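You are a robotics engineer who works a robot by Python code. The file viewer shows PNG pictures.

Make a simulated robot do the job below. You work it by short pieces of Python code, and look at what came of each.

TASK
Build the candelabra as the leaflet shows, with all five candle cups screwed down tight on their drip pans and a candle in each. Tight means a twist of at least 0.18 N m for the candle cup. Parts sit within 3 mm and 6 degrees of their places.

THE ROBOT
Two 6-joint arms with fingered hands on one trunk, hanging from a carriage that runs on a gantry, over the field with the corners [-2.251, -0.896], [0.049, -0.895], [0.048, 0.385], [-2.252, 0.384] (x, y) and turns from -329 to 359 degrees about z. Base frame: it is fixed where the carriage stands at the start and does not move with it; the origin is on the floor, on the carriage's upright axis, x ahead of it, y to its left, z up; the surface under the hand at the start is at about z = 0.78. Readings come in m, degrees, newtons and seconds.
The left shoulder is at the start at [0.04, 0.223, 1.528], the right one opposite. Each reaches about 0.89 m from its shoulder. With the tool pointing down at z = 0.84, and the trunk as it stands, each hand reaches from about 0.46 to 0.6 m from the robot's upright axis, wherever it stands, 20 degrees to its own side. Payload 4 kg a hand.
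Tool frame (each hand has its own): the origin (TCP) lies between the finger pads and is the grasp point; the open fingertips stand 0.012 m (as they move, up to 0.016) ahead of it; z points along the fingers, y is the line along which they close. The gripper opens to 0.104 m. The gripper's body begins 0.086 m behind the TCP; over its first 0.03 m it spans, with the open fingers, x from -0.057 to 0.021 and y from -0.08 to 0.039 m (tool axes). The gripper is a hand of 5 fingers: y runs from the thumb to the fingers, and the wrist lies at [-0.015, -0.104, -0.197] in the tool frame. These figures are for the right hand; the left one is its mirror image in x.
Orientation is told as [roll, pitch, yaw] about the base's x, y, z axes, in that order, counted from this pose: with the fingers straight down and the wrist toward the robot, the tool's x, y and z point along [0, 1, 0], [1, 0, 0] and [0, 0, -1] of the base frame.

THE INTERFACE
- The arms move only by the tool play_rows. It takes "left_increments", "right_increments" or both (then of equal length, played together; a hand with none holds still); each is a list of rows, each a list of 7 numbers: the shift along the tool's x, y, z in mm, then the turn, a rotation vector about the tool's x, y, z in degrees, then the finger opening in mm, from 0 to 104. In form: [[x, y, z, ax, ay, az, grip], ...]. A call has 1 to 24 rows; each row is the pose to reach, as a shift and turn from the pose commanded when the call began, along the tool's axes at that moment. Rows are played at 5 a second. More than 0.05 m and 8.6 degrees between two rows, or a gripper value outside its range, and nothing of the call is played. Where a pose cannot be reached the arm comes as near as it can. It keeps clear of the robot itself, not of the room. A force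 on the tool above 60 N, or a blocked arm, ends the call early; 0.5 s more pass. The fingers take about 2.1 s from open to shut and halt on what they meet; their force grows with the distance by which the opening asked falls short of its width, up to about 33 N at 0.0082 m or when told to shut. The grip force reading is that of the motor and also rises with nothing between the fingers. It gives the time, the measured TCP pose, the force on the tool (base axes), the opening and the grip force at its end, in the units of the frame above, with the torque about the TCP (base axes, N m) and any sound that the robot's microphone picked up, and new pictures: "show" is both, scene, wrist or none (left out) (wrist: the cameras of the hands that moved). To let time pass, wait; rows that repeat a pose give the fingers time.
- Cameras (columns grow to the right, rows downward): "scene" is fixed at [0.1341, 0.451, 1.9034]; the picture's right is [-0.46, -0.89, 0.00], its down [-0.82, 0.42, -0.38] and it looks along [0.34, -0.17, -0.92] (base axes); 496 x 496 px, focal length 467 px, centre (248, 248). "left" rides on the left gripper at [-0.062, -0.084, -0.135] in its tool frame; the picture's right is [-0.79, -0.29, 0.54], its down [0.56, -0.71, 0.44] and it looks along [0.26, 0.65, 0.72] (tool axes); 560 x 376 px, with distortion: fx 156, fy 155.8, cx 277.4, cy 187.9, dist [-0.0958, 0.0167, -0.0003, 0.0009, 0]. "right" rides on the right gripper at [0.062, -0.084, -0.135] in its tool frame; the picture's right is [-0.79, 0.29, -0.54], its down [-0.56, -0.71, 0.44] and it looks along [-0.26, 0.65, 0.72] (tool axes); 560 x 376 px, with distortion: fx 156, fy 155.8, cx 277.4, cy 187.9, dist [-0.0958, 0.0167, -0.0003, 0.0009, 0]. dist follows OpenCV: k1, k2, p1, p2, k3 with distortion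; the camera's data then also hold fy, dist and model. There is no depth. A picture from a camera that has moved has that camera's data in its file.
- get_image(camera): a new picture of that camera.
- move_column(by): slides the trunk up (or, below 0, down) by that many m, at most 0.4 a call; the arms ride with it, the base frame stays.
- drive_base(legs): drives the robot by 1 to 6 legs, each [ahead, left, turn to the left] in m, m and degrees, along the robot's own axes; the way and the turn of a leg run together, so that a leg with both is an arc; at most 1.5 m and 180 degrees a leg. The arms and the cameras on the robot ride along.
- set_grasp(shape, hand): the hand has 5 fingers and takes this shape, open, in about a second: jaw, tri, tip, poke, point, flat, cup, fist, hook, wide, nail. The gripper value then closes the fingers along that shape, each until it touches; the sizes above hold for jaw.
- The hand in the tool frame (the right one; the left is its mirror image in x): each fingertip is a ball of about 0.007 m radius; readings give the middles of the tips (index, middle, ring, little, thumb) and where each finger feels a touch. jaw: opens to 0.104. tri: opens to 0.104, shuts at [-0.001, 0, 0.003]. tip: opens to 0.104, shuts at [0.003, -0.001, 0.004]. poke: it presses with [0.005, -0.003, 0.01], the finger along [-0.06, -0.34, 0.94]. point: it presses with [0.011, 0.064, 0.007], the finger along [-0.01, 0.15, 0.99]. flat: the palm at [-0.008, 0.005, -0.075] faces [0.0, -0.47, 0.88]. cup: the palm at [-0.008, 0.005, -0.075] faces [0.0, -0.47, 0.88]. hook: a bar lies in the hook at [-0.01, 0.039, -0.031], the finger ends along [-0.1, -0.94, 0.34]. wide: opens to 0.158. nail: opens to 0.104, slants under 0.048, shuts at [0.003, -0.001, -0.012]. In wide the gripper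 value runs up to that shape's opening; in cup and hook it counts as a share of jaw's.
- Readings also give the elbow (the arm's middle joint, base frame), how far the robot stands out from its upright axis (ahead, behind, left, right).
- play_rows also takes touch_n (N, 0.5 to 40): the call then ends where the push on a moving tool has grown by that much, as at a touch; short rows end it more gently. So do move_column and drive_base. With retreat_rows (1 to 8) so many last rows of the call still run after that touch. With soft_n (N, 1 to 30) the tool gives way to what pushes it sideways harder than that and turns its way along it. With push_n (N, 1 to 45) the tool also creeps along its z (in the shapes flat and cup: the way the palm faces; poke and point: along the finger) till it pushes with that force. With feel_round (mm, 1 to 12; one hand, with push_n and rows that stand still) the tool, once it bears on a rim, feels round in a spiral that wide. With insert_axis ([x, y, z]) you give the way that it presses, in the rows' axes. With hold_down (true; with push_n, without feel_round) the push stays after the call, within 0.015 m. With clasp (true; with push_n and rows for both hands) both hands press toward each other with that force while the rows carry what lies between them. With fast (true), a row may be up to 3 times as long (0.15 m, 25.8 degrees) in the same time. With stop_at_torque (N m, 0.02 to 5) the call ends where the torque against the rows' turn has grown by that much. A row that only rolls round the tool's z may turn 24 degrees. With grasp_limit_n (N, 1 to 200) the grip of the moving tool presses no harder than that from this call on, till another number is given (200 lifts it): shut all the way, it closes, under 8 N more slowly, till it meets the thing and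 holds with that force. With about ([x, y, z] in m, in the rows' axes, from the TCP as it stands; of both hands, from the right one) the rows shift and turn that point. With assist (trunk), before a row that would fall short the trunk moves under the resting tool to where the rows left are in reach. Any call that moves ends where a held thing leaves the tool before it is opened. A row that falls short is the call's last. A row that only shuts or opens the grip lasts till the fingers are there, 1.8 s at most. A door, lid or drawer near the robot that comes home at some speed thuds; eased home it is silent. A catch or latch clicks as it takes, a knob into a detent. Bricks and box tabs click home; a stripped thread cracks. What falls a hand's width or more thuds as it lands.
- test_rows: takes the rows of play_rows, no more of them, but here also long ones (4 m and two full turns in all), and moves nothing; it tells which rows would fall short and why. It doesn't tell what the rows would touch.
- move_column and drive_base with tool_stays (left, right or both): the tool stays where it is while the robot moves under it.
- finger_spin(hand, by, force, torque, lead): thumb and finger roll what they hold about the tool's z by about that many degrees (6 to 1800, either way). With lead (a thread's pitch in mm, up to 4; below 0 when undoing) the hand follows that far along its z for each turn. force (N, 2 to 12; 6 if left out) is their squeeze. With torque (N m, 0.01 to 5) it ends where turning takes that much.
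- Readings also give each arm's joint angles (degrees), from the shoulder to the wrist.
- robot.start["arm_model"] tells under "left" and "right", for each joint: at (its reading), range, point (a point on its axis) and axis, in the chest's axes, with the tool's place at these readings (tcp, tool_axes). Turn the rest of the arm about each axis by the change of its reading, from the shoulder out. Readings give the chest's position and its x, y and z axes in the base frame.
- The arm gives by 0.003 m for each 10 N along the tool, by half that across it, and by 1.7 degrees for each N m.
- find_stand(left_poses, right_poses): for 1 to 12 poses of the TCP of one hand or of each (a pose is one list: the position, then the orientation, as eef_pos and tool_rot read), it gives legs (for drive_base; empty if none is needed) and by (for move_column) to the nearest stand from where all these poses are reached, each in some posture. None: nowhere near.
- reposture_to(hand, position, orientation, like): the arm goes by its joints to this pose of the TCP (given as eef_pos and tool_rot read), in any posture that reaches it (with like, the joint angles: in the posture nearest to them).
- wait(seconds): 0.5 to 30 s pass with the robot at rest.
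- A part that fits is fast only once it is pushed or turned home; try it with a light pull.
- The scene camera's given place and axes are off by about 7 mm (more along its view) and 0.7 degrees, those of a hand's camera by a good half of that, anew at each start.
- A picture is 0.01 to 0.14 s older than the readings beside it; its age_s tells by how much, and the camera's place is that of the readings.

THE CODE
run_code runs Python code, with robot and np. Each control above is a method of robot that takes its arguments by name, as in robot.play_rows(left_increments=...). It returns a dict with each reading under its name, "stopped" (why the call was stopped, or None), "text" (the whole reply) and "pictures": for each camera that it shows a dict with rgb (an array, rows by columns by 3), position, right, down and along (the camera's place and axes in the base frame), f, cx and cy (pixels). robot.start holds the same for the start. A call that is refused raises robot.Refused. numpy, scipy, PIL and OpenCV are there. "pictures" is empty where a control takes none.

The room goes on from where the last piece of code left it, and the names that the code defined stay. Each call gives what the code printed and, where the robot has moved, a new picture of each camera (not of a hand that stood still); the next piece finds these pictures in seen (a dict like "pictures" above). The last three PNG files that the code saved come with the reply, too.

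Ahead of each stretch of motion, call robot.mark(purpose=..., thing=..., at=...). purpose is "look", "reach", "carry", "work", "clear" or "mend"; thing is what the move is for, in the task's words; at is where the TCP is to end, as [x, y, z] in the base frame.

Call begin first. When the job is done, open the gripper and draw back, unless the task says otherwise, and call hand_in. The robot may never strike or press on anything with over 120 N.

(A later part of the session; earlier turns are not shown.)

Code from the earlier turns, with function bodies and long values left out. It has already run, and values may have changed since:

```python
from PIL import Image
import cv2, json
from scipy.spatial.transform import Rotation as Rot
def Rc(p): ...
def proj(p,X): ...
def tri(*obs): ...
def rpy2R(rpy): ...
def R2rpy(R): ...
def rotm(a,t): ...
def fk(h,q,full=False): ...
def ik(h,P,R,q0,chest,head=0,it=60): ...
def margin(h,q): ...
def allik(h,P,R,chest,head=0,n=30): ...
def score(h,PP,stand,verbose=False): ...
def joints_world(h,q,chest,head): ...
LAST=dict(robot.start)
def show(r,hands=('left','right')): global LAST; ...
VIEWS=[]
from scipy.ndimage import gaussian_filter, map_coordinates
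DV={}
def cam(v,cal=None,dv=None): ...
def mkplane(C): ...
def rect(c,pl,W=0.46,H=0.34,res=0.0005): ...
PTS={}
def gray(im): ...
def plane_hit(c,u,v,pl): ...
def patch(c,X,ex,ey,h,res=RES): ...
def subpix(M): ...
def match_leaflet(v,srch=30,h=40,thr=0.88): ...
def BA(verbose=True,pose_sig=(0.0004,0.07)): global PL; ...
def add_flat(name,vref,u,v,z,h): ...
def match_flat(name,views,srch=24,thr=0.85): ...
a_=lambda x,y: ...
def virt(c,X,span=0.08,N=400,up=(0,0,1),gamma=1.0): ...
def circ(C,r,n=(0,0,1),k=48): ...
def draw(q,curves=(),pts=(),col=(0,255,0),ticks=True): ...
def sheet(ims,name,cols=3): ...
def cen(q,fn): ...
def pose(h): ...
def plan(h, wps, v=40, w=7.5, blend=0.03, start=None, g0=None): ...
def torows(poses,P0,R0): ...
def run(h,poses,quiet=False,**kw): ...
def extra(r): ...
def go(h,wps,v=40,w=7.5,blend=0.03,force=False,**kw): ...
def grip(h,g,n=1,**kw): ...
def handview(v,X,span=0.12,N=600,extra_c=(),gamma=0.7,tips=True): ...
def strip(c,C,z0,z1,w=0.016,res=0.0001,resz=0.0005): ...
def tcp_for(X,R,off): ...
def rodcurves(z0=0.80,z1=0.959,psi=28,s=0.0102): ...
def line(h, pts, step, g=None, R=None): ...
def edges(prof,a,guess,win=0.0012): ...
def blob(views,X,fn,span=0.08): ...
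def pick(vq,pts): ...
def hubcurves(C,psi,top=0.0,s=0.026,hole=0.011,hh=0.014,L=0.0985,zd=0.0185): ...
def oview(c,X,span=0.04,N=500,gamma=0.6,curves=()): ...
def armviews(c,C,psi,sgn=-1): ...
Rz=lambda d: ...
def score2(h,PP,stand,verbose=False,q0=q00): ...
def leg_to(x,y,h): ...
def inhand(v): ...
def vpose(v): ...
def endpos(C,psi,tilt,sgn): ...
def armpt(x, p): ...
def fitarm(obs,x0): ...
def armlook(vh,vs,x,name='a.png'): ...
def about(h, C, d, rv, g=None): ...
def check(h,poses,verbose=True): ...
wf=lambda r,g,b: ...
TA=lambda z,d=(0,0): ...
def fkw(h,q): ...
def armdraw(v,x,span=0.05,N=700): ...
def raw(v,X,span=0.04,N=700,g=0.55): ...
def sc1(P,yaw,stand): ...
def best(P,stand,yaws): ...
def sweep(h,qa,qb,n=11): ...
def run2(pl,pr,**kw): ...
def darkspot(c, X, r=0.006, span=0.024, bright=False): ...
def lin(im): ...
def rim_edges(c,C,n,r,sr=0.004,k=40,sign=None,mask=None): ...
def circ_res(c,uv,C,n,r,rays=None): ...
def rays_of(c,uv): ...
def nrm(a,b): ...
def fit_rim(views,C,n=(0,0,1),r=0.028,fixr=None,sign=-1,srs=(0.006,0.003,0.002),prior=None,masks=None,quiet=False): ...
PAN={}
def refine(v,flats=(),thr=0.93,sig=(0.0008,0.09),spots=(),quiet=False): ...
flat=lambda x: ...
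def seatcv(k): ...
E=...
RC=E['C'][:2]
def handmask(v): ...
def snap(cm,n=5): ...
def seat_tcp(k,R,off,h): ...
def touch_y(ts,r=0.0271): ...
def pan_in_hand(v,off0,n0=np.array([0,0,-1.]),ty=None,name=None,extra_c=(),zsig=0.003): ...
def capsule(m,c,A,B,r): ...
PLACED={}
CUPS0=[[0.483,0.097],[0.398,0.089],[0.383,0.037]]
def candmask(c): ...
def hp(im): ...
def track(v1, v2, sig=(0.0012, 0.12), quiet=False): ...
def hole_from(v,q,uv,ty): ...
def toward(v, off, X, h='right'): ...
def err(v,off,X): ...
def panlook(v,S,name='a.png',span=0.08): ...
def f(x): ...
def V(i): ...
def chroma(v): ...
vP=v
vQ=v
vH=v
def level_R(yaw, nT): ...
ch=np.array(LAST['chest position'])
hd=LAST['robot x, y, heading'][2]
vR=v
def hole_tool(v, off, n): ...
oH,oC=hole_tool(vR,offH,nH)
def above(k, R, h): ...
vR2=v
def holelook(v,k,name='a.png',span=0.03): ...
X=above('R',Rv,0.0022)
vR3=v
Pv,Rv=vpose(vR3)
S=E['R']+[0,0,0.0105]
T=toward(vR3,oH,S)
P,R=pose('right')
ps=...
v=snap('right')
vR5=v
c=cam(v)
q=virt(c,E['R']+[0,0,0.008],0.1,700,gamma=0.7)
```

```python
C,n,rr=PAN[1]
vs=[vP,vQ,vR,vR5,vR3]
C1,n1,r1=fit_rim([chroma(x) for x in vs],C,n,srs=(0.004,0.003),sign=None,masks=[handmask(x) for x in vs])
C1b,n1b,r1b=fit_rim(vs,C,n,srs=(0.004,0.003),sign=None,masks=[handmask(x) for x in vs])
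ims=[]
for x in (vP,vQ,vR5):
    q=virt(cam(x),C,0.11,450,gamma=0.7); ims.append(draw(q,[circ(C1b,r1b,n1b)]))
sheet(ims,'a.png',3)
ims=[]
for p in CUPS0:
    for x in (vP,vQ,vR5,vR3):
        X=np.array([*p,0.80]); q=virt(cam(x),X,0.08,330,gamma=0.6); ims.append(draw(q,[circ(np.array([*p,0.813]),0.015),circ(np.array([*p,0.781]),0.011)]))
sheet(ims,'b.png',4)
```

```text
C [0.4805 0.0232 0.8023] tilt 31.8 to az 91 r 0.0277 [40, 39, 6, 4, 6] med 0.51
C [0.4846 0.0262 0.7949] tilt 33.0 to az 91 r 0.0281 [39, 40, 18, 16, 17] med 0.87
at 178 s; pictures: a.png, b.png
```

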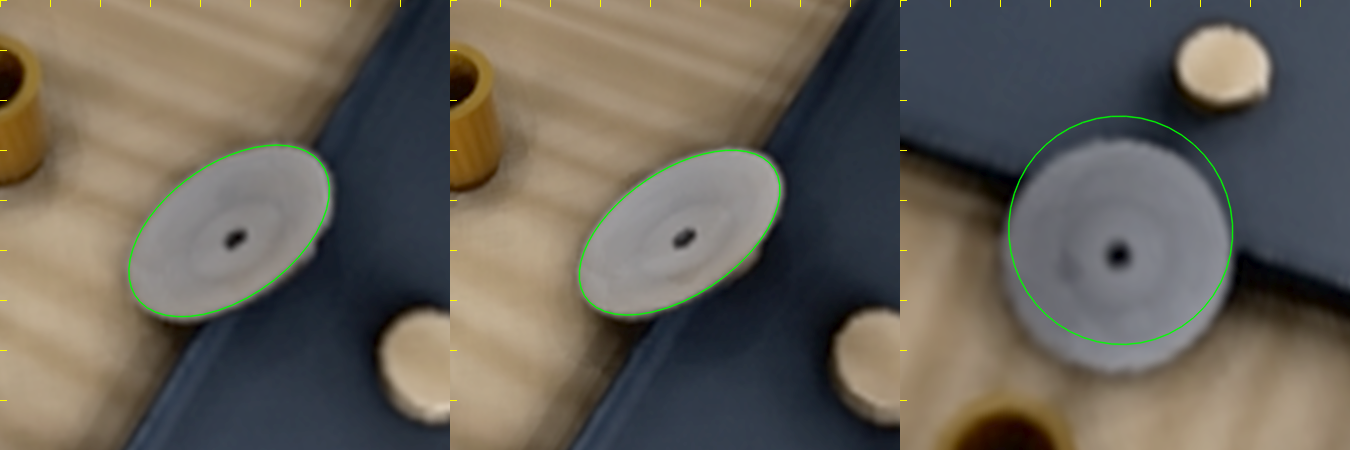

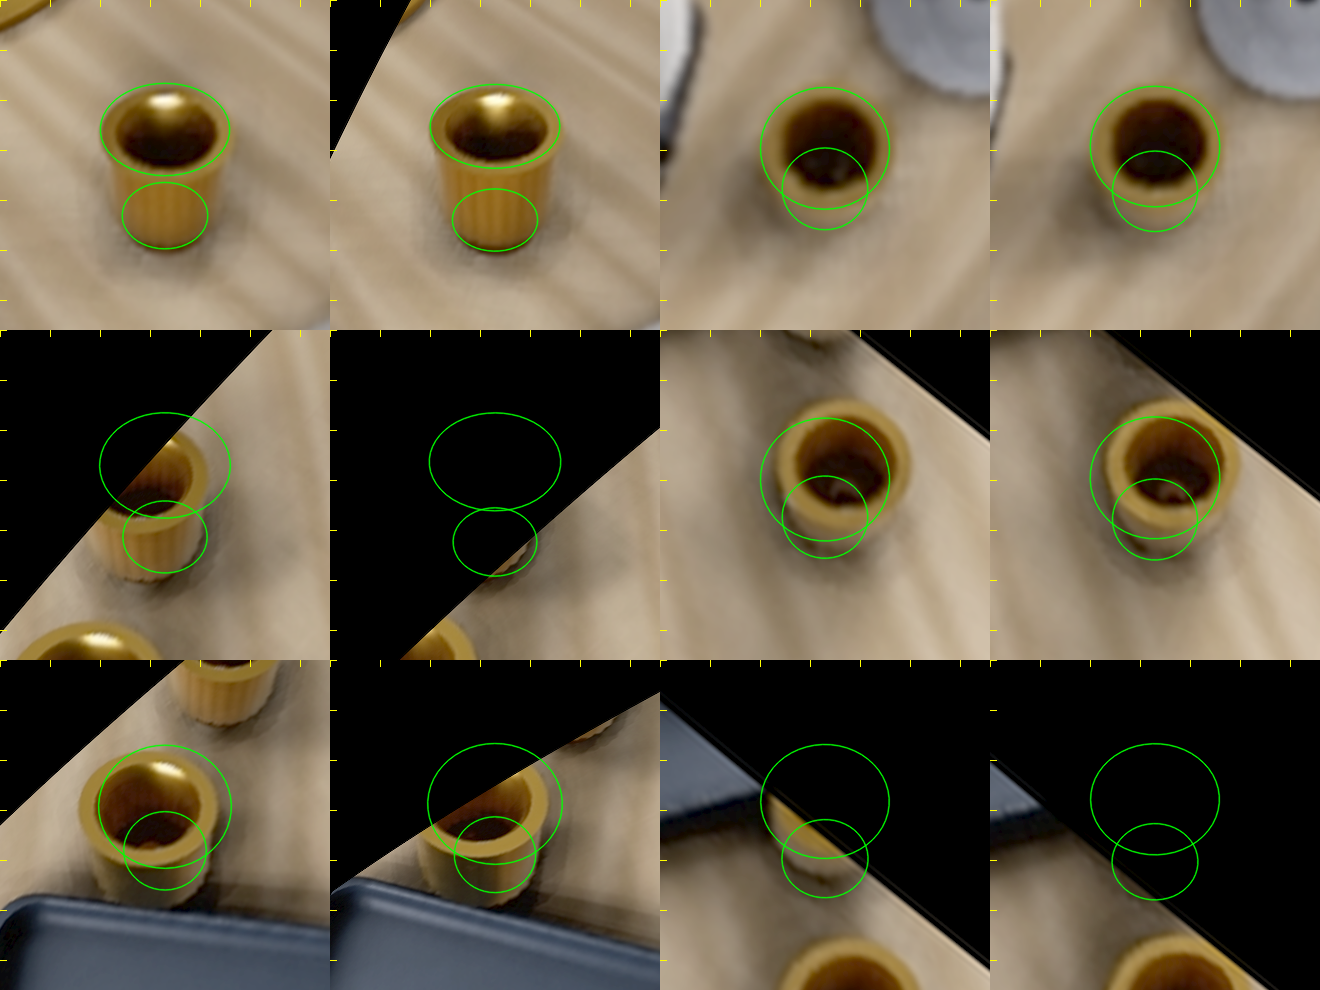

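```python
print(PTS['pan1'])
qs=[virt(cam(x),C,0.11,450,gamma=0.7) for x in (vP,vQ,vR5)]
Hh,e=tri((qs[0],235,239),(qs[1],685-450,238),(qs[2],1118-900,255)); print(Hh,e)
C1,n1,r1=fit_rim([vP,vQ,vR5,vR3],Hh+0.0062*n,n,srs=(0.003,0.002),sign=None)
ims=[]
for x in (vP,vQ,vR5):
    q=virt(cam(x),C1,0.11,450,gamma=0.7); ims.append(draw(q,[circ(C1,r1,n1),circ(C1-0.0062*n1,0.0037,n1)]))
sheet(ims,'a.png',3)
# cups: top rims
CUP={}
for i,(p,vv) in enumerate(zip([[0.4835,0.0965],[0.3935,0.0865],[0.3815,0.040]],[(vP,vQ,vR5,vR3,vR),(vP,vR5,vR3,vR),(vP,vQ,vH)])):
    CUP[i]=np.array([*p,0.813])
ims=[]
for i in CUP:
    for x in (vP,vH,vR5,vR3):
        X=CUP[i]-[0,0,0.012]; q=virt(cam(x),X,0.06,330,gamma=0.6); ims.append(draw(q,[circ(CUP[i],0.0155),circ(CUP[i],0.0115),circ(CUP[i]-[0,0,0.032],0.013)]))
sheet(ims,'b.png',4)
```

```text
[0.48333899 0.02262772 0.79270406]
[0.48699403 0.02562991 0.78388656] [array([-4.3,  1.7]), array([-4.3,  5.5]), array([-7.3, -9. ])]
C [0.487  0.0277 0.7904] tilt 32.6 to az 90 r 0.0288 [34, 40, 25, 29] med 1.2
at 178 s; pictures: a.png, b.png
```

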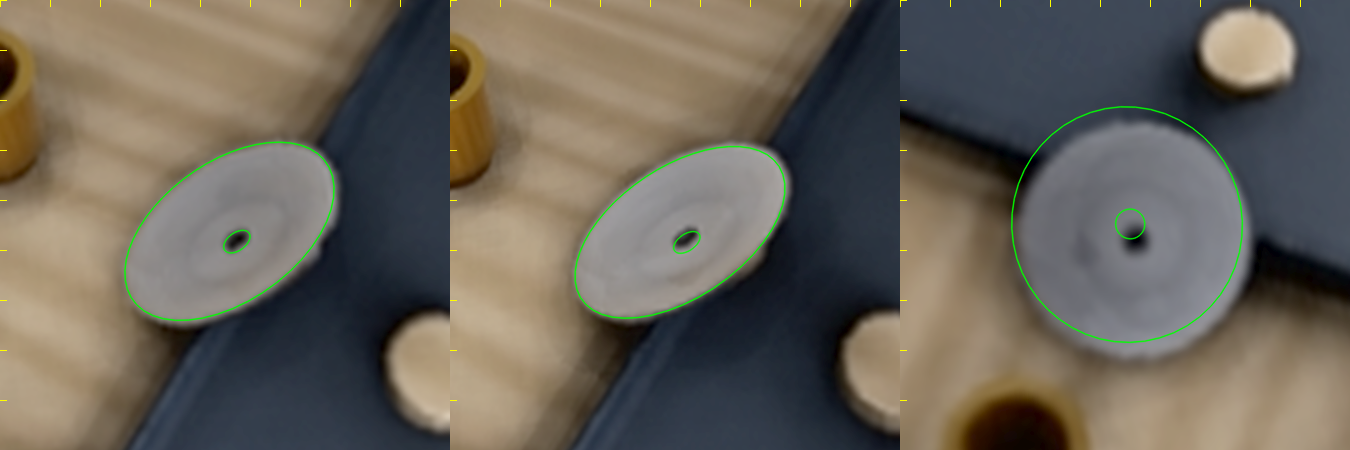

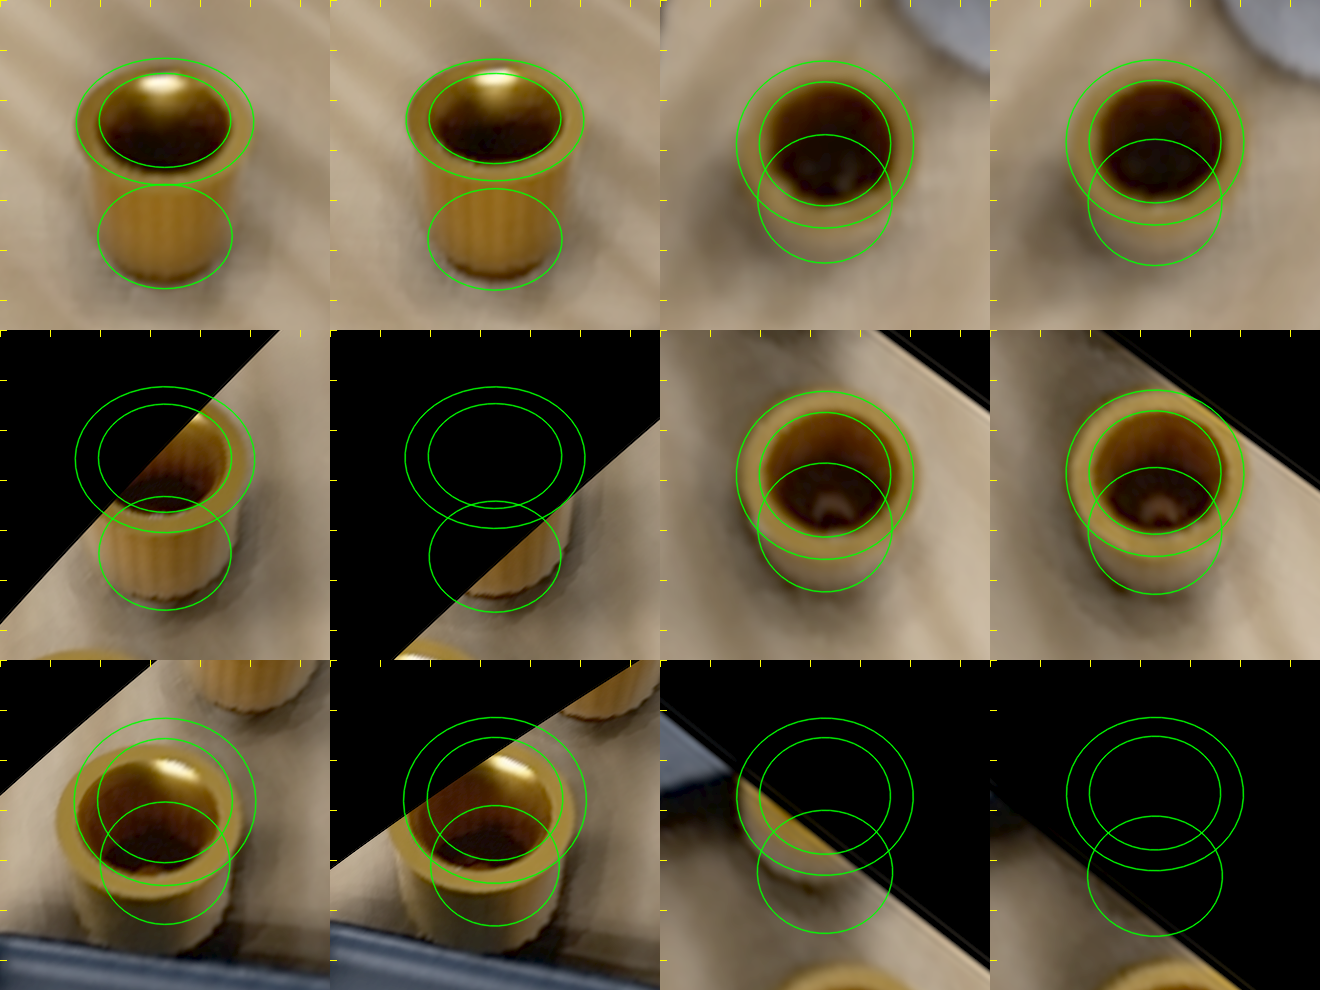

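```python
X=PTS['pan1']; ims=[]
for x in VIEWS:
    if x['cam']=='scene': continue
    c=cam(x); u=proj(c,X)[0]; d=X-c['position']
    if 10<u[0]<550 and 10<u[1]<366 and d@c['along']>0.3*np.linalg.norm(d) and np.linalg.norm(d)<0.36 and x['id']>55:
        q=virt(c,X,0.08,220,gamma=0.7); im=draw(q,[circ(PAN[1][0],0.028,PAN[1][1])],[X],ticks=False); cv2.putText(im,'%d'%x['id'],(5,20),0,0.6,(255,255,0)); ims.append(im)
print(len(ims)); sheet(ims[-24:],'a.png',6)
```

```text
18
at 178 s; pictures: a.png
```

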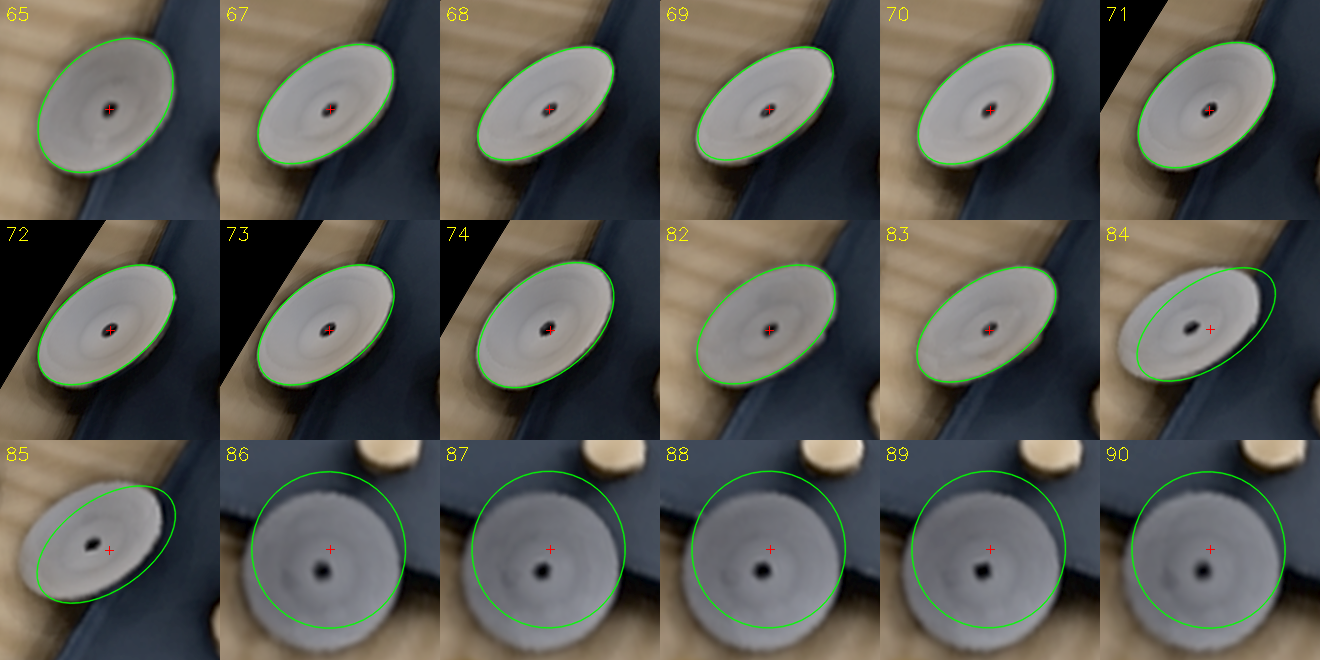

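```python
for i in (84,85): refine(V(i),flats=('st1','st2'),spots=('pan3',))
vs=[V(i) for i in (84,85,86,90)]
qs=[virt(cam(x),PTS['pan1'],0.08,220,gamma=0.7) for x in vs]
Hh,e=tri((qs[0],91,107),(qs[1],93,104),(qs[2],103,131),(qs[3],103,131)); print(Hh,e)
n=np.array([0,0.42,0.91])
C1,n1,r1=fit_rim(vs,Hh+0.0062*n,n,srs=(0.004,0.003,0.002),sign=None)
ims=[]
for x in (vs[0],vs[1],vs[3]):
    q=virt(cam(x),C1,0.11,450,gamma=0.7); ims.append(draw(q,[circ(C1,r1,n1),circ(C1-0.0062*n1,0.0037,n1)]))
sheet(ims,'a.png',3)
# did the tray move?
ims=[]
for i in (82,83,84,85):
    q=virt(cam(V(i)),[0.40,0.005,0.79],0.16,330,gamma=0.6); ims.append(draw(q,[np.array([[0.35,0.012,0.795],[0.55,0.012,0.795]])]))
sheet(ims,'b.png',4)
```

```text
refined 4 [ 0.8  0.5 -0.4] [0.   0.01 0.  ] rms 0.49
refined 4 [ 0.1  0.3 -0.5] [-0.04  0.02  0.03] rms 0.57
[0.48327531 0.03017387 0.78990559] [array([ 0.3, -0.5]), array([-1.6,  1.7]), array([-0.3, -0.6]), array([-0.9, -0.7])]
C [0.4833 0.0325 0.7947] tilt 25.6 to az 90 r 0.0276 [40, 36, 40, 40] med 0.46
at 178 s; pictures: a.png, b.png
```

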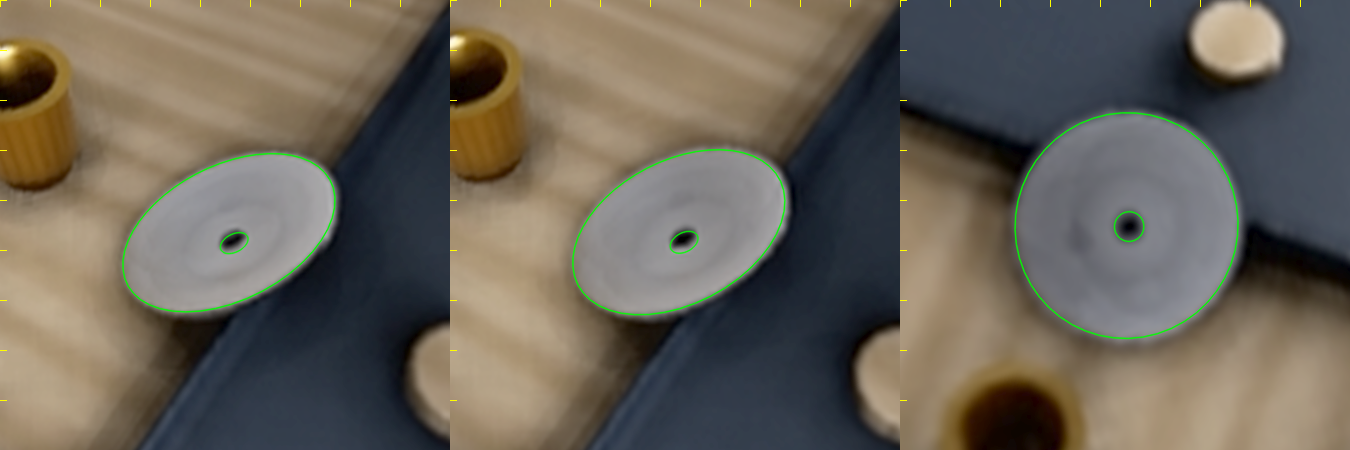

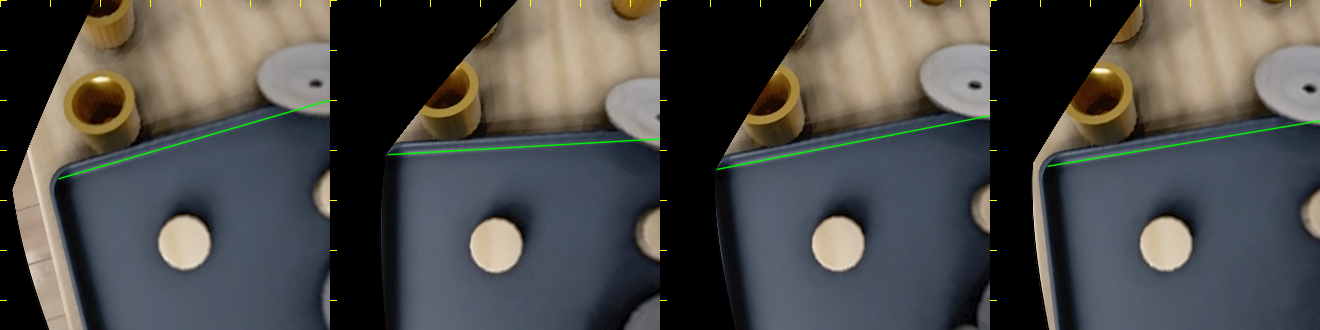

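```python
PAN[1]=(C1,n1,r1)
def prof(v,x0,z,ys):
    c=cam(v); P=np.c_[np.full(len(ys),x0),ys,np.full(len(ys),z)]; uv=proj(c,P); g=gray(c['rgb']) if False else c['rgb'].astype(float).mean(2)
    return map_coordinates(g,[uv[:,1],uv[:,0]],order=1)
ys=np.arange(0.004,0.032,0.001)
for vv in (vP,vH,vR5):
    print(np.round(cam(vv)['position'],3))
    for x0 in (0.44,0.53): print(' ',x0,np.round(prof(vv,x0,0.795,ys)).astype(int).tolist())
```

```text
[ 0.391 -0.026  0.969]
  0.44 [34, 34, 32, 30, 30, 31, 30, 34, 37, 38, 37, 40, 43, 32, 25, 32, 35, 44, 56, 62, 64, 67, 70, 75, 85, 93, 97, 104]
  0.53 [26, 26, 25, 25, 26, 24, 21, 19, 20, 22, 24, 25, 26, 24, 24, 28, 32, 37, 44, 51, 54, 55, 55, 57, 62, 68, 73, 76]
[ 0.395 -0.023  0.952]
  0.44 [36, 35, 34, 32, 31, 31, 31, 33, 36, 38, 36, 33, 37, 35, 24, 25, 30, 34, 42, 47, 49, 51, 55, 64, 75, 81, 86, 94]
  0.53 [22, 22, 21, 21, 21, 19, 17, 15, 13, 13, 15, 16, 17, 17, 19, 26, 32, 32, 35, 43, 49, 52, 52, 53, 56, 63, 68, 71]
[0.425 0.173 1.086]
  0.44 [51, 51, 51, 50, 50, 50, 50, 50, 51, 50, 48, 46, 45, 43, 41, 35, 25, 14, 6, 2, 1, 1, 1, 2, 3, 7, 11, 13]
  0.53 [42, 41, 41, 41, 41, 41, 41, 41, 40, 39, 38, 37, 37, 37, 35, 33, 26, 18, 9, 5, 3, 5, 8, 11, 14, 19, 25, 33]
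at 178 s; pictures: none, as the robot has not moved
```

```python
def seg(a,b,ra,rb,n=6): 
    a,b=np.array(a,float),np.array(b,float); return [np.r_[a+(b-a)*t,ra+(rb-ra)*t] for t in np.linspace(0,1,n)]
def handpts(g,shape='tri',h='right'):
    g=g/1000; y=g/2+0.007; S=[]
    xs=[0.009,-0.010] if shape=='tri' else ([0.008] if shape=='tip' else [0.01,-0.01,-0.03])
    for x in xs: S+=seg([x,y,0.004],[x+0.002,y+0.012,-0.035],0.007,0.009)+seg([x+0.002,y+0.012,-0.035],[x+0.002,0.022,-0.09],0.009,0.014)
    for x in (-0.01,-0.028,-0.046):
        if x==-0.01 and shape!='tip': continue
        S+=seg([x,-0.008,-0.06],[x,0.028,-0.045],0.008,0.011,4)+seg([x,0.028,-0.045],[x,0.022,-0.09],0.011,0.013,4)
    S+=seg([0,-y,0.003],[0,-y-0.016,-0.03],0.007,0.014)+seg([0,-y-0.016,-0.03],[0,-0.04,-0.10],0.014,0.024)
    for x in (-0.036,0.0):
        S+=seg([x,0.017,-0.10],[x,-0.058,-0.11],0.023,0.023)
    S+=seg([-0.016,-0.02,-0.125],[-0.015,-0.104,-0.197],0.045,0.045)
    S+=[np.r_[0.066,-0.094,-0.146,0.03]]+seg([0.06,-0.094,-0.146],[0,-0.08,-0.17],0.02,0.02,3)
    S=np.array(S)
    if h=='left': S[:,0]*=-1
    return S
CUPON={}; CANDON={}
def obstacles(skip=()):
    O={}
    O['stem']=seg([*RC,0.79],[*RC,0.955],0.019,0.018,14)+seg([*RC,0.96],[*RC,0.97],0.004,0.004,3)
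    for k in 'LRFN':
        e=E[k]; O['arm'+k]=seg([*RC,e[2]-0.04],[*(np.array(RC)*0.35+e[:2]*0.65),e[2]-0.035],0.009,0.009,8)+seg([*(np.array(RC)*0.35+e[:2]*0.65),e[2]-0.035],e-[0,0,0.01],0.009,0.012,6)+seg(e,e+[0,0,0.008],0.004,0.003,2)
    for k in E:
        if k in PLACED: O['pan'+k]=[np.r_[p,0.003] for p in circ(E[k]+[0,0,0.005],0.025,k=24)]
        if k in CUPON: O['cup'+k]=seg(E[k]+[0,0,0.012],E[k]+[0,0,0.026],0.0165,0.0175,3)
        if k in CANDON: O['candle'+k]=seg(E[k]+[0,0,0.03],E[k]+[0,0,CANDON[k]-0.008],0.011,0.011,10)
    for i in CUP: O['c%d'%i]=seg(CUP[i]-[0,0,0.02],CUP[i]-[0,0,0.008],0.016,0.0175,3)
    O['trayrim']=seg([0.35,0.0155,0.7905],[0.64,0.0155,0.7905],0.0048,0.0048,100)
    return {k:np.array(x) for k,x in O.items() if k not in skip}
def clear(poses,shape='tri',h='right',skip=(),n=4,gap=None):
    O=obstacles(skip); best={}
    for i,(P,R,g) in enumerate(poses):
        S=handpts(gap if gap is not None else g,shape,h); W=P+S[:,:3]@R.T
        for k,o in O.items():
            d=np.linalg.norm(W[:,None]-o[None,:,:3],axis=2)-S[:,3:]-o[None,:,3]; j=np.unravel_index(d.argmin(),d.shape)[0]
            if k not in best or d.min()<best[k][0]: best[k]=(d.min(),i,np.round(S[j,:3]*1e3).astype(int).tolist())
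        d=(0.645+0.587*(W[:,2]-0.78)-W[:,0])*0.862-S[:,3]; d[(W[:,1]<0.03-S[:,3]-0.005)|(W[:,2]>1.08)]=1; j=d.argmin()
        if 'leaflet' not in best or d.min()<best['leaflet'][0]: best['leaflet']=(d.min(),i,np.round(S[j,:3]*1e3).astype(int).tolist())
    o=sorted(best.items(),key=lambda x:x[1][0])[:n]
    print('clear:',['%s %.0f @%d %s'%(k,b[0]*1e3,b[1],b[2]) for k,b in o]); return o[0][1][0]
CUP[2]=np.array([0.3785,0.0365,0.813]); CUP[0]=np.array([0.483,0.096,0.813])
def tiltR(yaw,n,frac):
    ax=np.cross([0,0,1.],n); a=np.arcsin(np.linalg.norm(ax)); return Rot.from_rotvec(ax/np.linalg.norm(ax)*a*frac).as_matrix()@rpy2R([0,0,yaw])
q=np.array(LAST['right_joint angles'])
for yaw in (0,8,14):
  for fr in (0.6,0.8,1.0):
    R=tiltR(yaw,n1,fr); T=C1-R@np.array([-0.001,0,0.002])
    tips=[T+R@np.array(t) for t in ([0.008,0.0317,0.0037],[-0.0103,0.0317,0.0037],[0,-0.0314,0.0027])]
    print(yaw,fr,'tips z',np.round([t[2] for t in tips],4),'below rim',np.round([-(t-C1)@n1*1e3 for t in tips],1),'y',np.round([t[1] for t in tips],3)); clear([(T,R,62)]); qq,e=ik('right',T,R,q,ch,hd); print('    ',np.round(qq),round(margin('right',qq)),e<1e-3)
```

```text
0 0.6 tips z [0.7907 0.7955 0.7938] below rim [0.1 3.3 0.5] y [0.041 0.023 0.033]
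clear: ['trayrim -3 @0 [-10, 38, 4]', 'c2 23 @0 [0, -54, -30]', 'c1 29 @0 [0, -54, -30]', 'c0 40 @0 [10, 45, -19]']
     [-19.  19.   0.  83. -19. -38.  39.] 42 True
0 0.8 tips z [0.79   0.7964 0.7937] below rim [0.9 2.5 0.6] y [0.04  0.023 0.033]
clear: ['trayrim -2 @0 [-10, 38, 4]', 'c2 23 @0 [0, -54, -30]', 'c1 27 @0 [0, -54, -30]', 'armN 32 @0 [66, -94, -146]']
     [-18.  17.   0.  82. -27. -40.  40.] 40 True
0 1.0 tips z [0.7893 0.7972 0.7937] below rim [1.7 1.7 0.7] y [0.04  0.023 0.033]
clear: ['trayrim -2 @0 [-10, 38, 4]', 'c2 23 @0 [0, -54, -30]', 'c1 25 @0 [0, -54, -30]', 'armN 26 @0 [66, -94, -146]']
     [-17.  15.   0.  80. -34. -42.  41.] 38 True
8 0.6 tips z [0.7895 0.7943 0.7949] below rim [-0.7  2.5  1.3] y [0.045 0.027 0.029]
clear: ['trayrim 2 @0 [0, -38, 3]', 'c2 24 @0 [0, -54, -30]', 'c0 34 @0 [10, 45, -19]', 'c1 36 @0 [0, -54, -30]']
     [-20.  21.   0.  85. -10. -36.  26.] 44 True
8 0.8 tips z [0.7885 0.7948 0.7952] below rim [0.5 2.1 1. ] y [0.044 0.027 0.029]
clear: ['trayrim 2 @0 [-10, 38, 4]', 'c2 24 @0 [0, -54, -30]', 'c0 31 @0 [11, 39, -57]', 'c1 33 @0 [0, -54, -30]']
     [-19.  19.   0.  84. -18. -38.  27.] 42 True
8 1.0 tips z [0.7874 0.7952 0.7955] below rim [1.7 1.7 0.7] y [0.044 0.027 0.029]
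clear: ['trayrim 2 @0 [-10, 38, 4]', 'c2 24 @0 [0, -54, -30]', 'c0 27 @0 [11, 39, -57]', 'c1 31 @0 [0, -54, -30]']
     [-18.  16.   0.  82. -25. -40.  29.] 39 True
14 0.6 tips z [0.7887 0.7934 0.7958] below rim [-1.2  1.9  1.9] y [0.048 0.031 0.026]
clear: ['trayrim -1 @0 [0, -38, 3]', 'c2 26 @0 [0, -54, -30]', 'c0 30 @0 [10, 45, -19]', 'c1 41 @0 [0, -54, -30]']
     [-20.  23.   0.  86.  -3. -36.  17.] 46 True
14 0.8 tips z [0.7874 0.7936 0.7964] below rim [0.2 1.8 1.3] y [0.047 0.031 0.026]
clear: ['trayrim -1 @0 [0, -38, 3]', 'c2 26 @0 [0, -54, -30]', 'c0 27 @0 [11, 44, -46]', 'c1 38 @0 [0, -54, -30]']
     [-19.  20.   0.  85. -10. -38.  18.] 43 True
14 1.0 tips z [0.7861 0.7938 0.7969] below rim [1.7 1.7 0.7] y [0.047 0.031 0.026]
clear: ['trayrim -0 @0 [0, -38, 3]', 'c0 24 @0 [11, 39, -57]', 'c2 26 @0 [0, -54, -30]', 'panR 33 @0 [0, 17, -100]']
     [-18.  18.   0.  83. -18. -40.  19.] 41 True
at 178 s; pictures: none, as the robot has not moved
```

```python
Rg=tiltR(7,n1,0.8); Tg=C1-Rg@np.array([-0.0005,0,0.0018]); Th=Tg-Rg[:,2]*0.010+[0,0,0.012]
robot.mark(purpose='reach',thing='third drip pan',at=Tg.round(4).tolist())
ps=plan('right',[([0.508,0.125,0.94],None,64),([0.49,0.055,0.89],tiltR(10,n1,0.4),62),(Th,Rg,62)],30,6,0.025); ps+=[ps[-1]]*2
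clear(ps,n=5); print(check('right',ps))
```

```text
clear: ['trayrim 18 @8 [-10, 38, 4]', 'panR 24 @2 [9, 39, 4]', 'c0 35 @8 [9, 40, -4]', 'c2 35 @8 [0, -54, -30]', 'armR 36 @1 [9, 39, 4]']
check n=11 margin 30 maxdq 8 min|q6| 42 q2 19..38 rack 0.67 err 0.0000 [-20.  19.   0.  89. -17. -42.  28.]
True
at 178 s; pictures: none, as the robot has not moved
```

```python
r=run('right',ps)
v=snap('right'); vA=v
try: track(vR5,v)
except Exception as ex: print(ex)
print(np.round(DV[v['id']][:3]*1e3,1)); refine(v,flats=('st1','st2'),spots=('pan3',))
c=cam(v)
C1c,n1c,r1c=fit_rim([v,vR5,V(86)],C1,n1,srs=(0.003,0.002),sign=None,masks=[handmask(v),None and 0 or np.zeros((376,560),np.uint8),np.zeros((376,560),np.uint8)])
q=virt(c,C1,0.12,800,gamma=0.7); Image.fromarray(draw(q,[circ(C1c,r1c,n1c),circ(C1c-0.006*n1c,0.0037,n1c)])).save('a.png'); print(vpose(v)[0],Th)
```

```text
t 180.1 stopped None base [0.0122, 0.3715, 20.2] chest [0.0125, 0.3703, 1.4313]
  right [0.4852, 0.0403, 0.8174] [-20.3, 2.0, 6.7] F [-1.2, 0.7, 0.9] M [-0.01, -0.01, -0.01] gap 0.063 gf 0.0 q [-19.6, 18.6, 0.0, 88.5, -17.3, -41.9, 26.9]
   > left_mean force: [-0.01, -0.32, 0.11]
   > right_mean force: [-0.01, -0.18, -0.25]
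   > right joints allow a turn about the tool's z of: [150.0, -180.0]
track 979 4141 [ 0.4 -0.1  0.3] [ 0.05  0.15 -0.05] +- [0.11 0.14 0.21] cost/n 0.680
[ 0.4 -0.1  0.3]
refined 9 [ 0.1 -0.4 -0.1] [ 0.01  0.08 -0.05] rms 0.26
C [0.4832 0.0322 0.7937] tilt 27.3 to az 88 r 0.0277 [28, 40, 40] med 0.39
[0.4853292  0.03989455 0.81730512] [0.48321625 0.03710483 0.81759052]
at 180 s; pictures: scene, right, a.png
```

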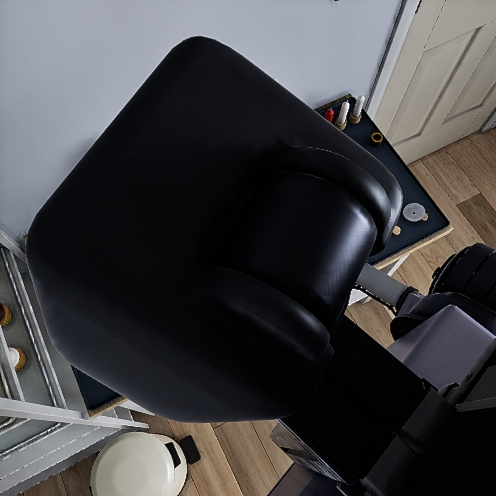

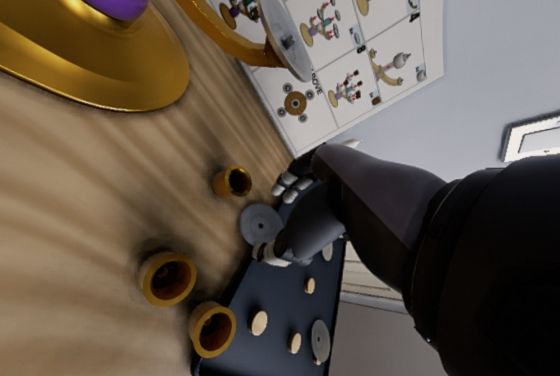

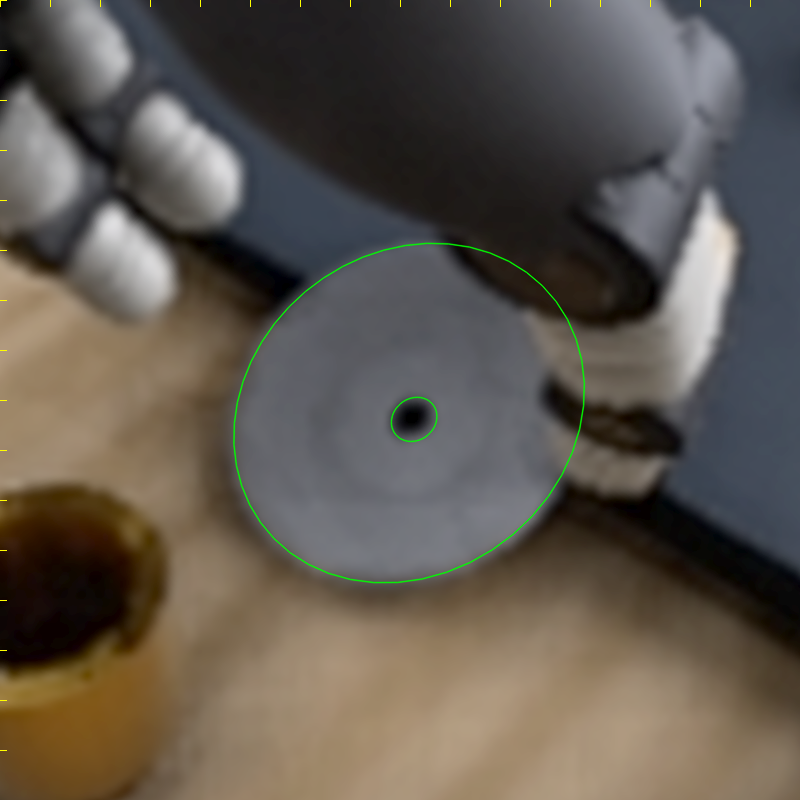

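```python
Pv,Rv=vpose(vA); P,R=pose('right')
Tg2=Tg+[0,0.0003,-0.0004]
T=P+(Tg2-Th)+0.45*(Th-Pv)
ps=plan('right',[(T-Rg[:,2]*0.008,Rg,62),(T,Rg,62)],7,5,0.004); ps+=[ps[-1]]*2
r=run('right',ps,touch_n=3)
v=snap('right'); vB=v; refine(v,flats=('st1','st2'),spots=('pan3',))
Pv,Rv=vpose(v); print('err',np.round((Pv-Tg2)*1e3,1))
tips=[Pv+Rv@np.array(v['tips'][i]) for i in (0,1,4)]; print(np.round(tips,4),np.round([-(t-C1)@n1*1e3 for t in tips],1))
c=cam(v); q=virt(c,C1,0.12,800,gamma=0.7); Image.fromarray(draw(q,[circ(C1c,r1c,n1c),circ(C1c-0.006*n1c,0.0037,n1c)])).save('a.png')
```

```text
t 181.8 stopped None base [0.0122, 0.3715, 20.2] chest [0.0125, 0.3704, 1.4314]
  right [0.4843, 0.0351, 0.7973] [-20.2, 2.5, 6.7] F [-0.9, 0.7, 2.4] M [0.05, -0.1, 0.03] gap 0.0627 gf 0.1 q [-18.2, 18.1, 0.0, 83.4, -18.4, -38.5, 27.6]
   > left_mean force: [0.23, -0.01, 0.13]
   > right_mean force: [0.12, 0.3, 2.32]
   > right_touch: [[0.0128, 0.0404, 0.0115], -, -, -, -]
   > right joints allow a turn about the tool's z of: [150.0, -180.0]
refined 8 [ 0.6 -0.3 -0.2] [-0.07  0.09  0.01] rms 0.19
err [1.7 0.9 1.3]
[[0.5217 0.0454 0.7889]
 [0.5242 0.0282 0.7954]
 [0.4456 0.0292 0.7962]] [-0.3  1.2  0.1]
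at 182 s; pictures: scene, right, a.png
```

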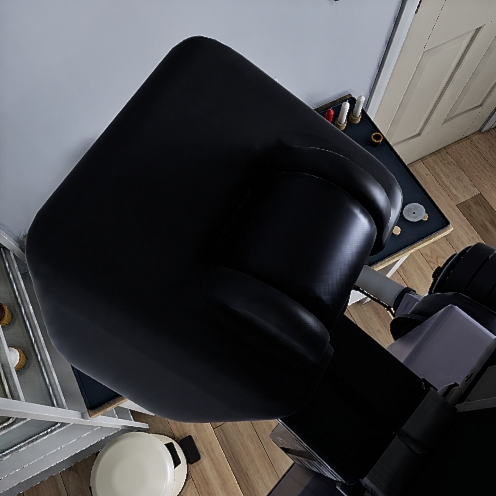

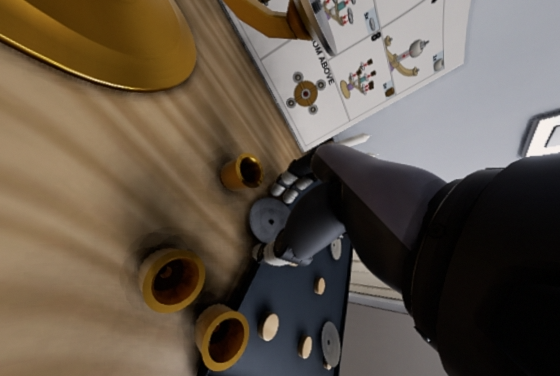

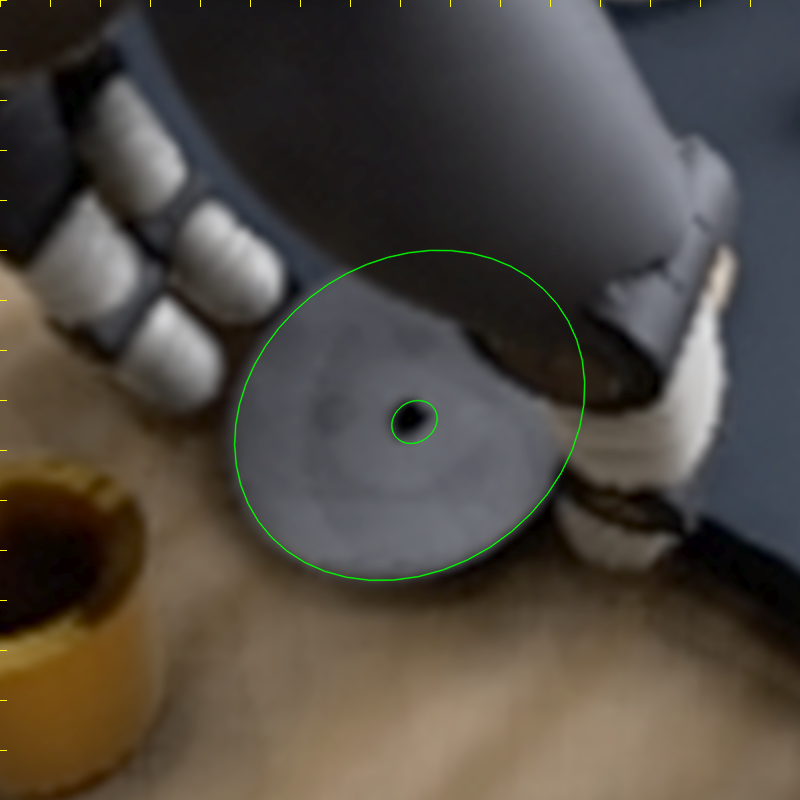

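```python
P,R=pose('right'); tip=P+R@np.array([0,0.038,0.004])
for s in (1,-1):
    p=about('right',tip,[-0.0013,0.0002,0.0011],R[:,0]*s*1.9)
    if (p[0]+p[1]@np.array([0,-0.035,0.003]))[2]<(P+R@np.array([0,-0.035,0.003]))[2]: pp=p
r=run('right',[(pp[0],pp[1],61),(pp[0],pp[1],60),(pp[0],pp[1],60)]+[(pp[0],pp[1],0)]*4,grasp_limit_n=5)
print(r['right_fingertips'])
v=snap('right'); c=cam(v); q=virt(c,C1,0.12,800,gamma=0.7); Image.fromarray(q['rgb']).save('a.png')
```

```text
t 184.0 stopped None base [0.0122, 0.3715, 20.2] chest [0.0126, 0.3703, 1.4313]
  right [0.4824, 0.0347, 0.7958] [-20.3, 0.8, 7.3] F [0.2, 0.3, 1.7] M [0.0, -0.03, -0.03] gap 0.0483 gf 4.8 q [-19.2, 18.2, 0.0, 82.7, -20.8, -35.6, 30.1]
   > left_mean force: [0.09, 0.13, 0.07]
   > right_mean force: [0.68, 0.33, 1.73]
   > right_touch: [[0.0091, 0.0292, 0.0078], [-0.0091, 0.0264, 0.0036], -, -, [-0.0015, -0.027, 0.003]]
   > right joints allow a turn about the tool's z of: [150.0, -180.0]
[[0.0076, 0.0317, 0.0048], [-0.0103, 0.0307, 0.0041], [-0.0265, -0.0069, -0.0601], [-0.0423, -0.0109, -0.0671], [0.0001, -0.0329, 0.0029]]
at 184 s; pictures: scene, right, a.png
```

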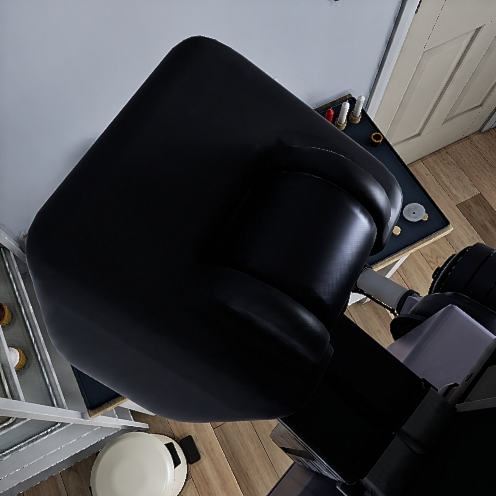

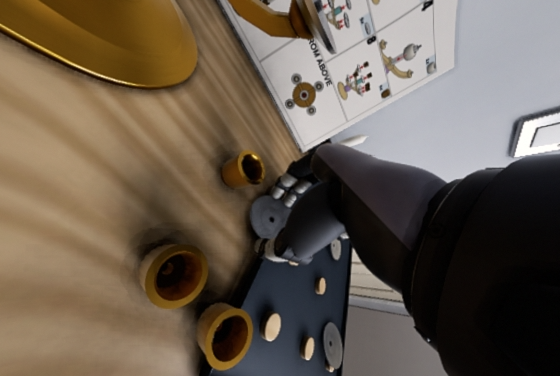

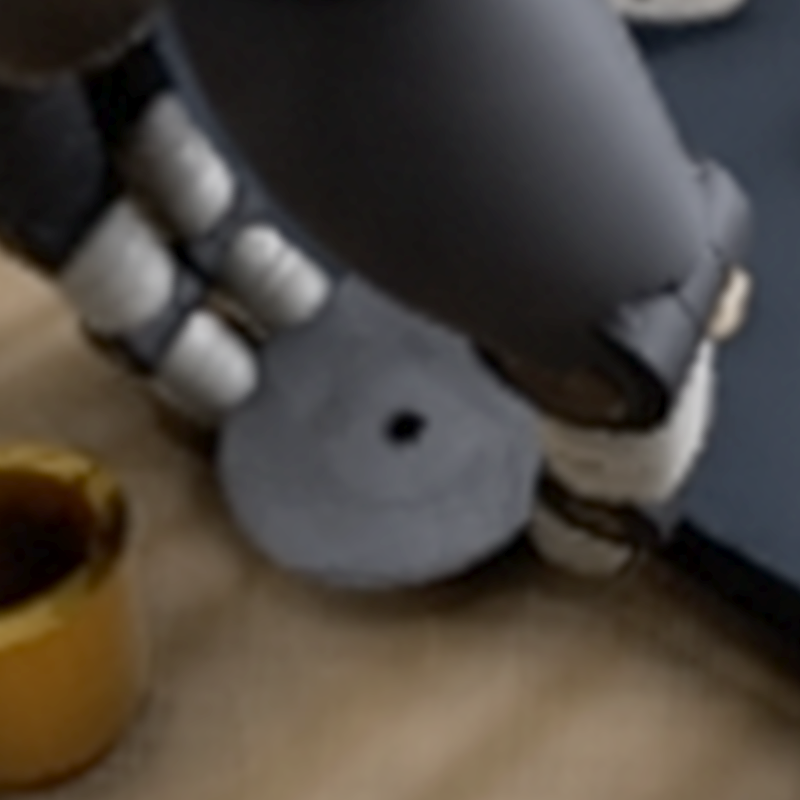

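```python
robot.mark(purpose='carry',thing='third drip pan',at=[0.579,0.292,0.95])
P,R=pose('right')
r=run('right',[(P+[0,0,z],R,0) for z in (0.001,0.003,0.006,0.010,0.015,0.018)])
print(r['right_fingertips'],r.get('right_touch'))
v=snap('right'); vH=v
offH,nH=pan_in_hand(v,np.array([0.0,-0.0005,0.003]),n0=np.array([0.1,0,-0.995]),name='a.png'); print(nH)
```

```text
t 185.6 stopped None base [0.0122, 0.3715, 20.2] chest [0.0124, 0.3703, 1.4313]
  right [0.4839, 0.0339, 0.8135] [-20.1, 1.0, 7.3] F [-0.5, -0.6, -0.7] M [0.03, -0.01, 0.03] gap 0.0487 gf 5.4 q [-20.6, 19.3, 0.0, 87.4, -18.5, -39.0, 28.7]
   > right_touch: [[0.0068, 0.0264, 0.0038], [-0.0095, 0.0255, 0.0044], -, -, [-0.0013, -0.0272, 0.0027]]
   > right joints allow a turn about the tool's z of: [150.0, -180.0]
[[0.0076, 0.0317, 0.0048], [-0.0103, 0.0307, 0.0041], [-0.0274, -0.0046, -0.0639], [-0.0434, -0.0076, -0.0689], [0.0001, -0.0329, 0.0029]] [[0.0068, 0.0264, 0.0038], [-0.0095, 0.0255, 0.0044], None, None, [-0.0013, -0.0272, 0.0027]]
pan [0.4839 0.0334 0.8121] in tool [0.  0.  1.5] touch y 0.0 normal [-0.034  0.369  0.929] hole contrast 65 20
[ 0.02840757 -0.00275218 -0.99959263]
at 186 s; pictures: scene, right, a.png
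```

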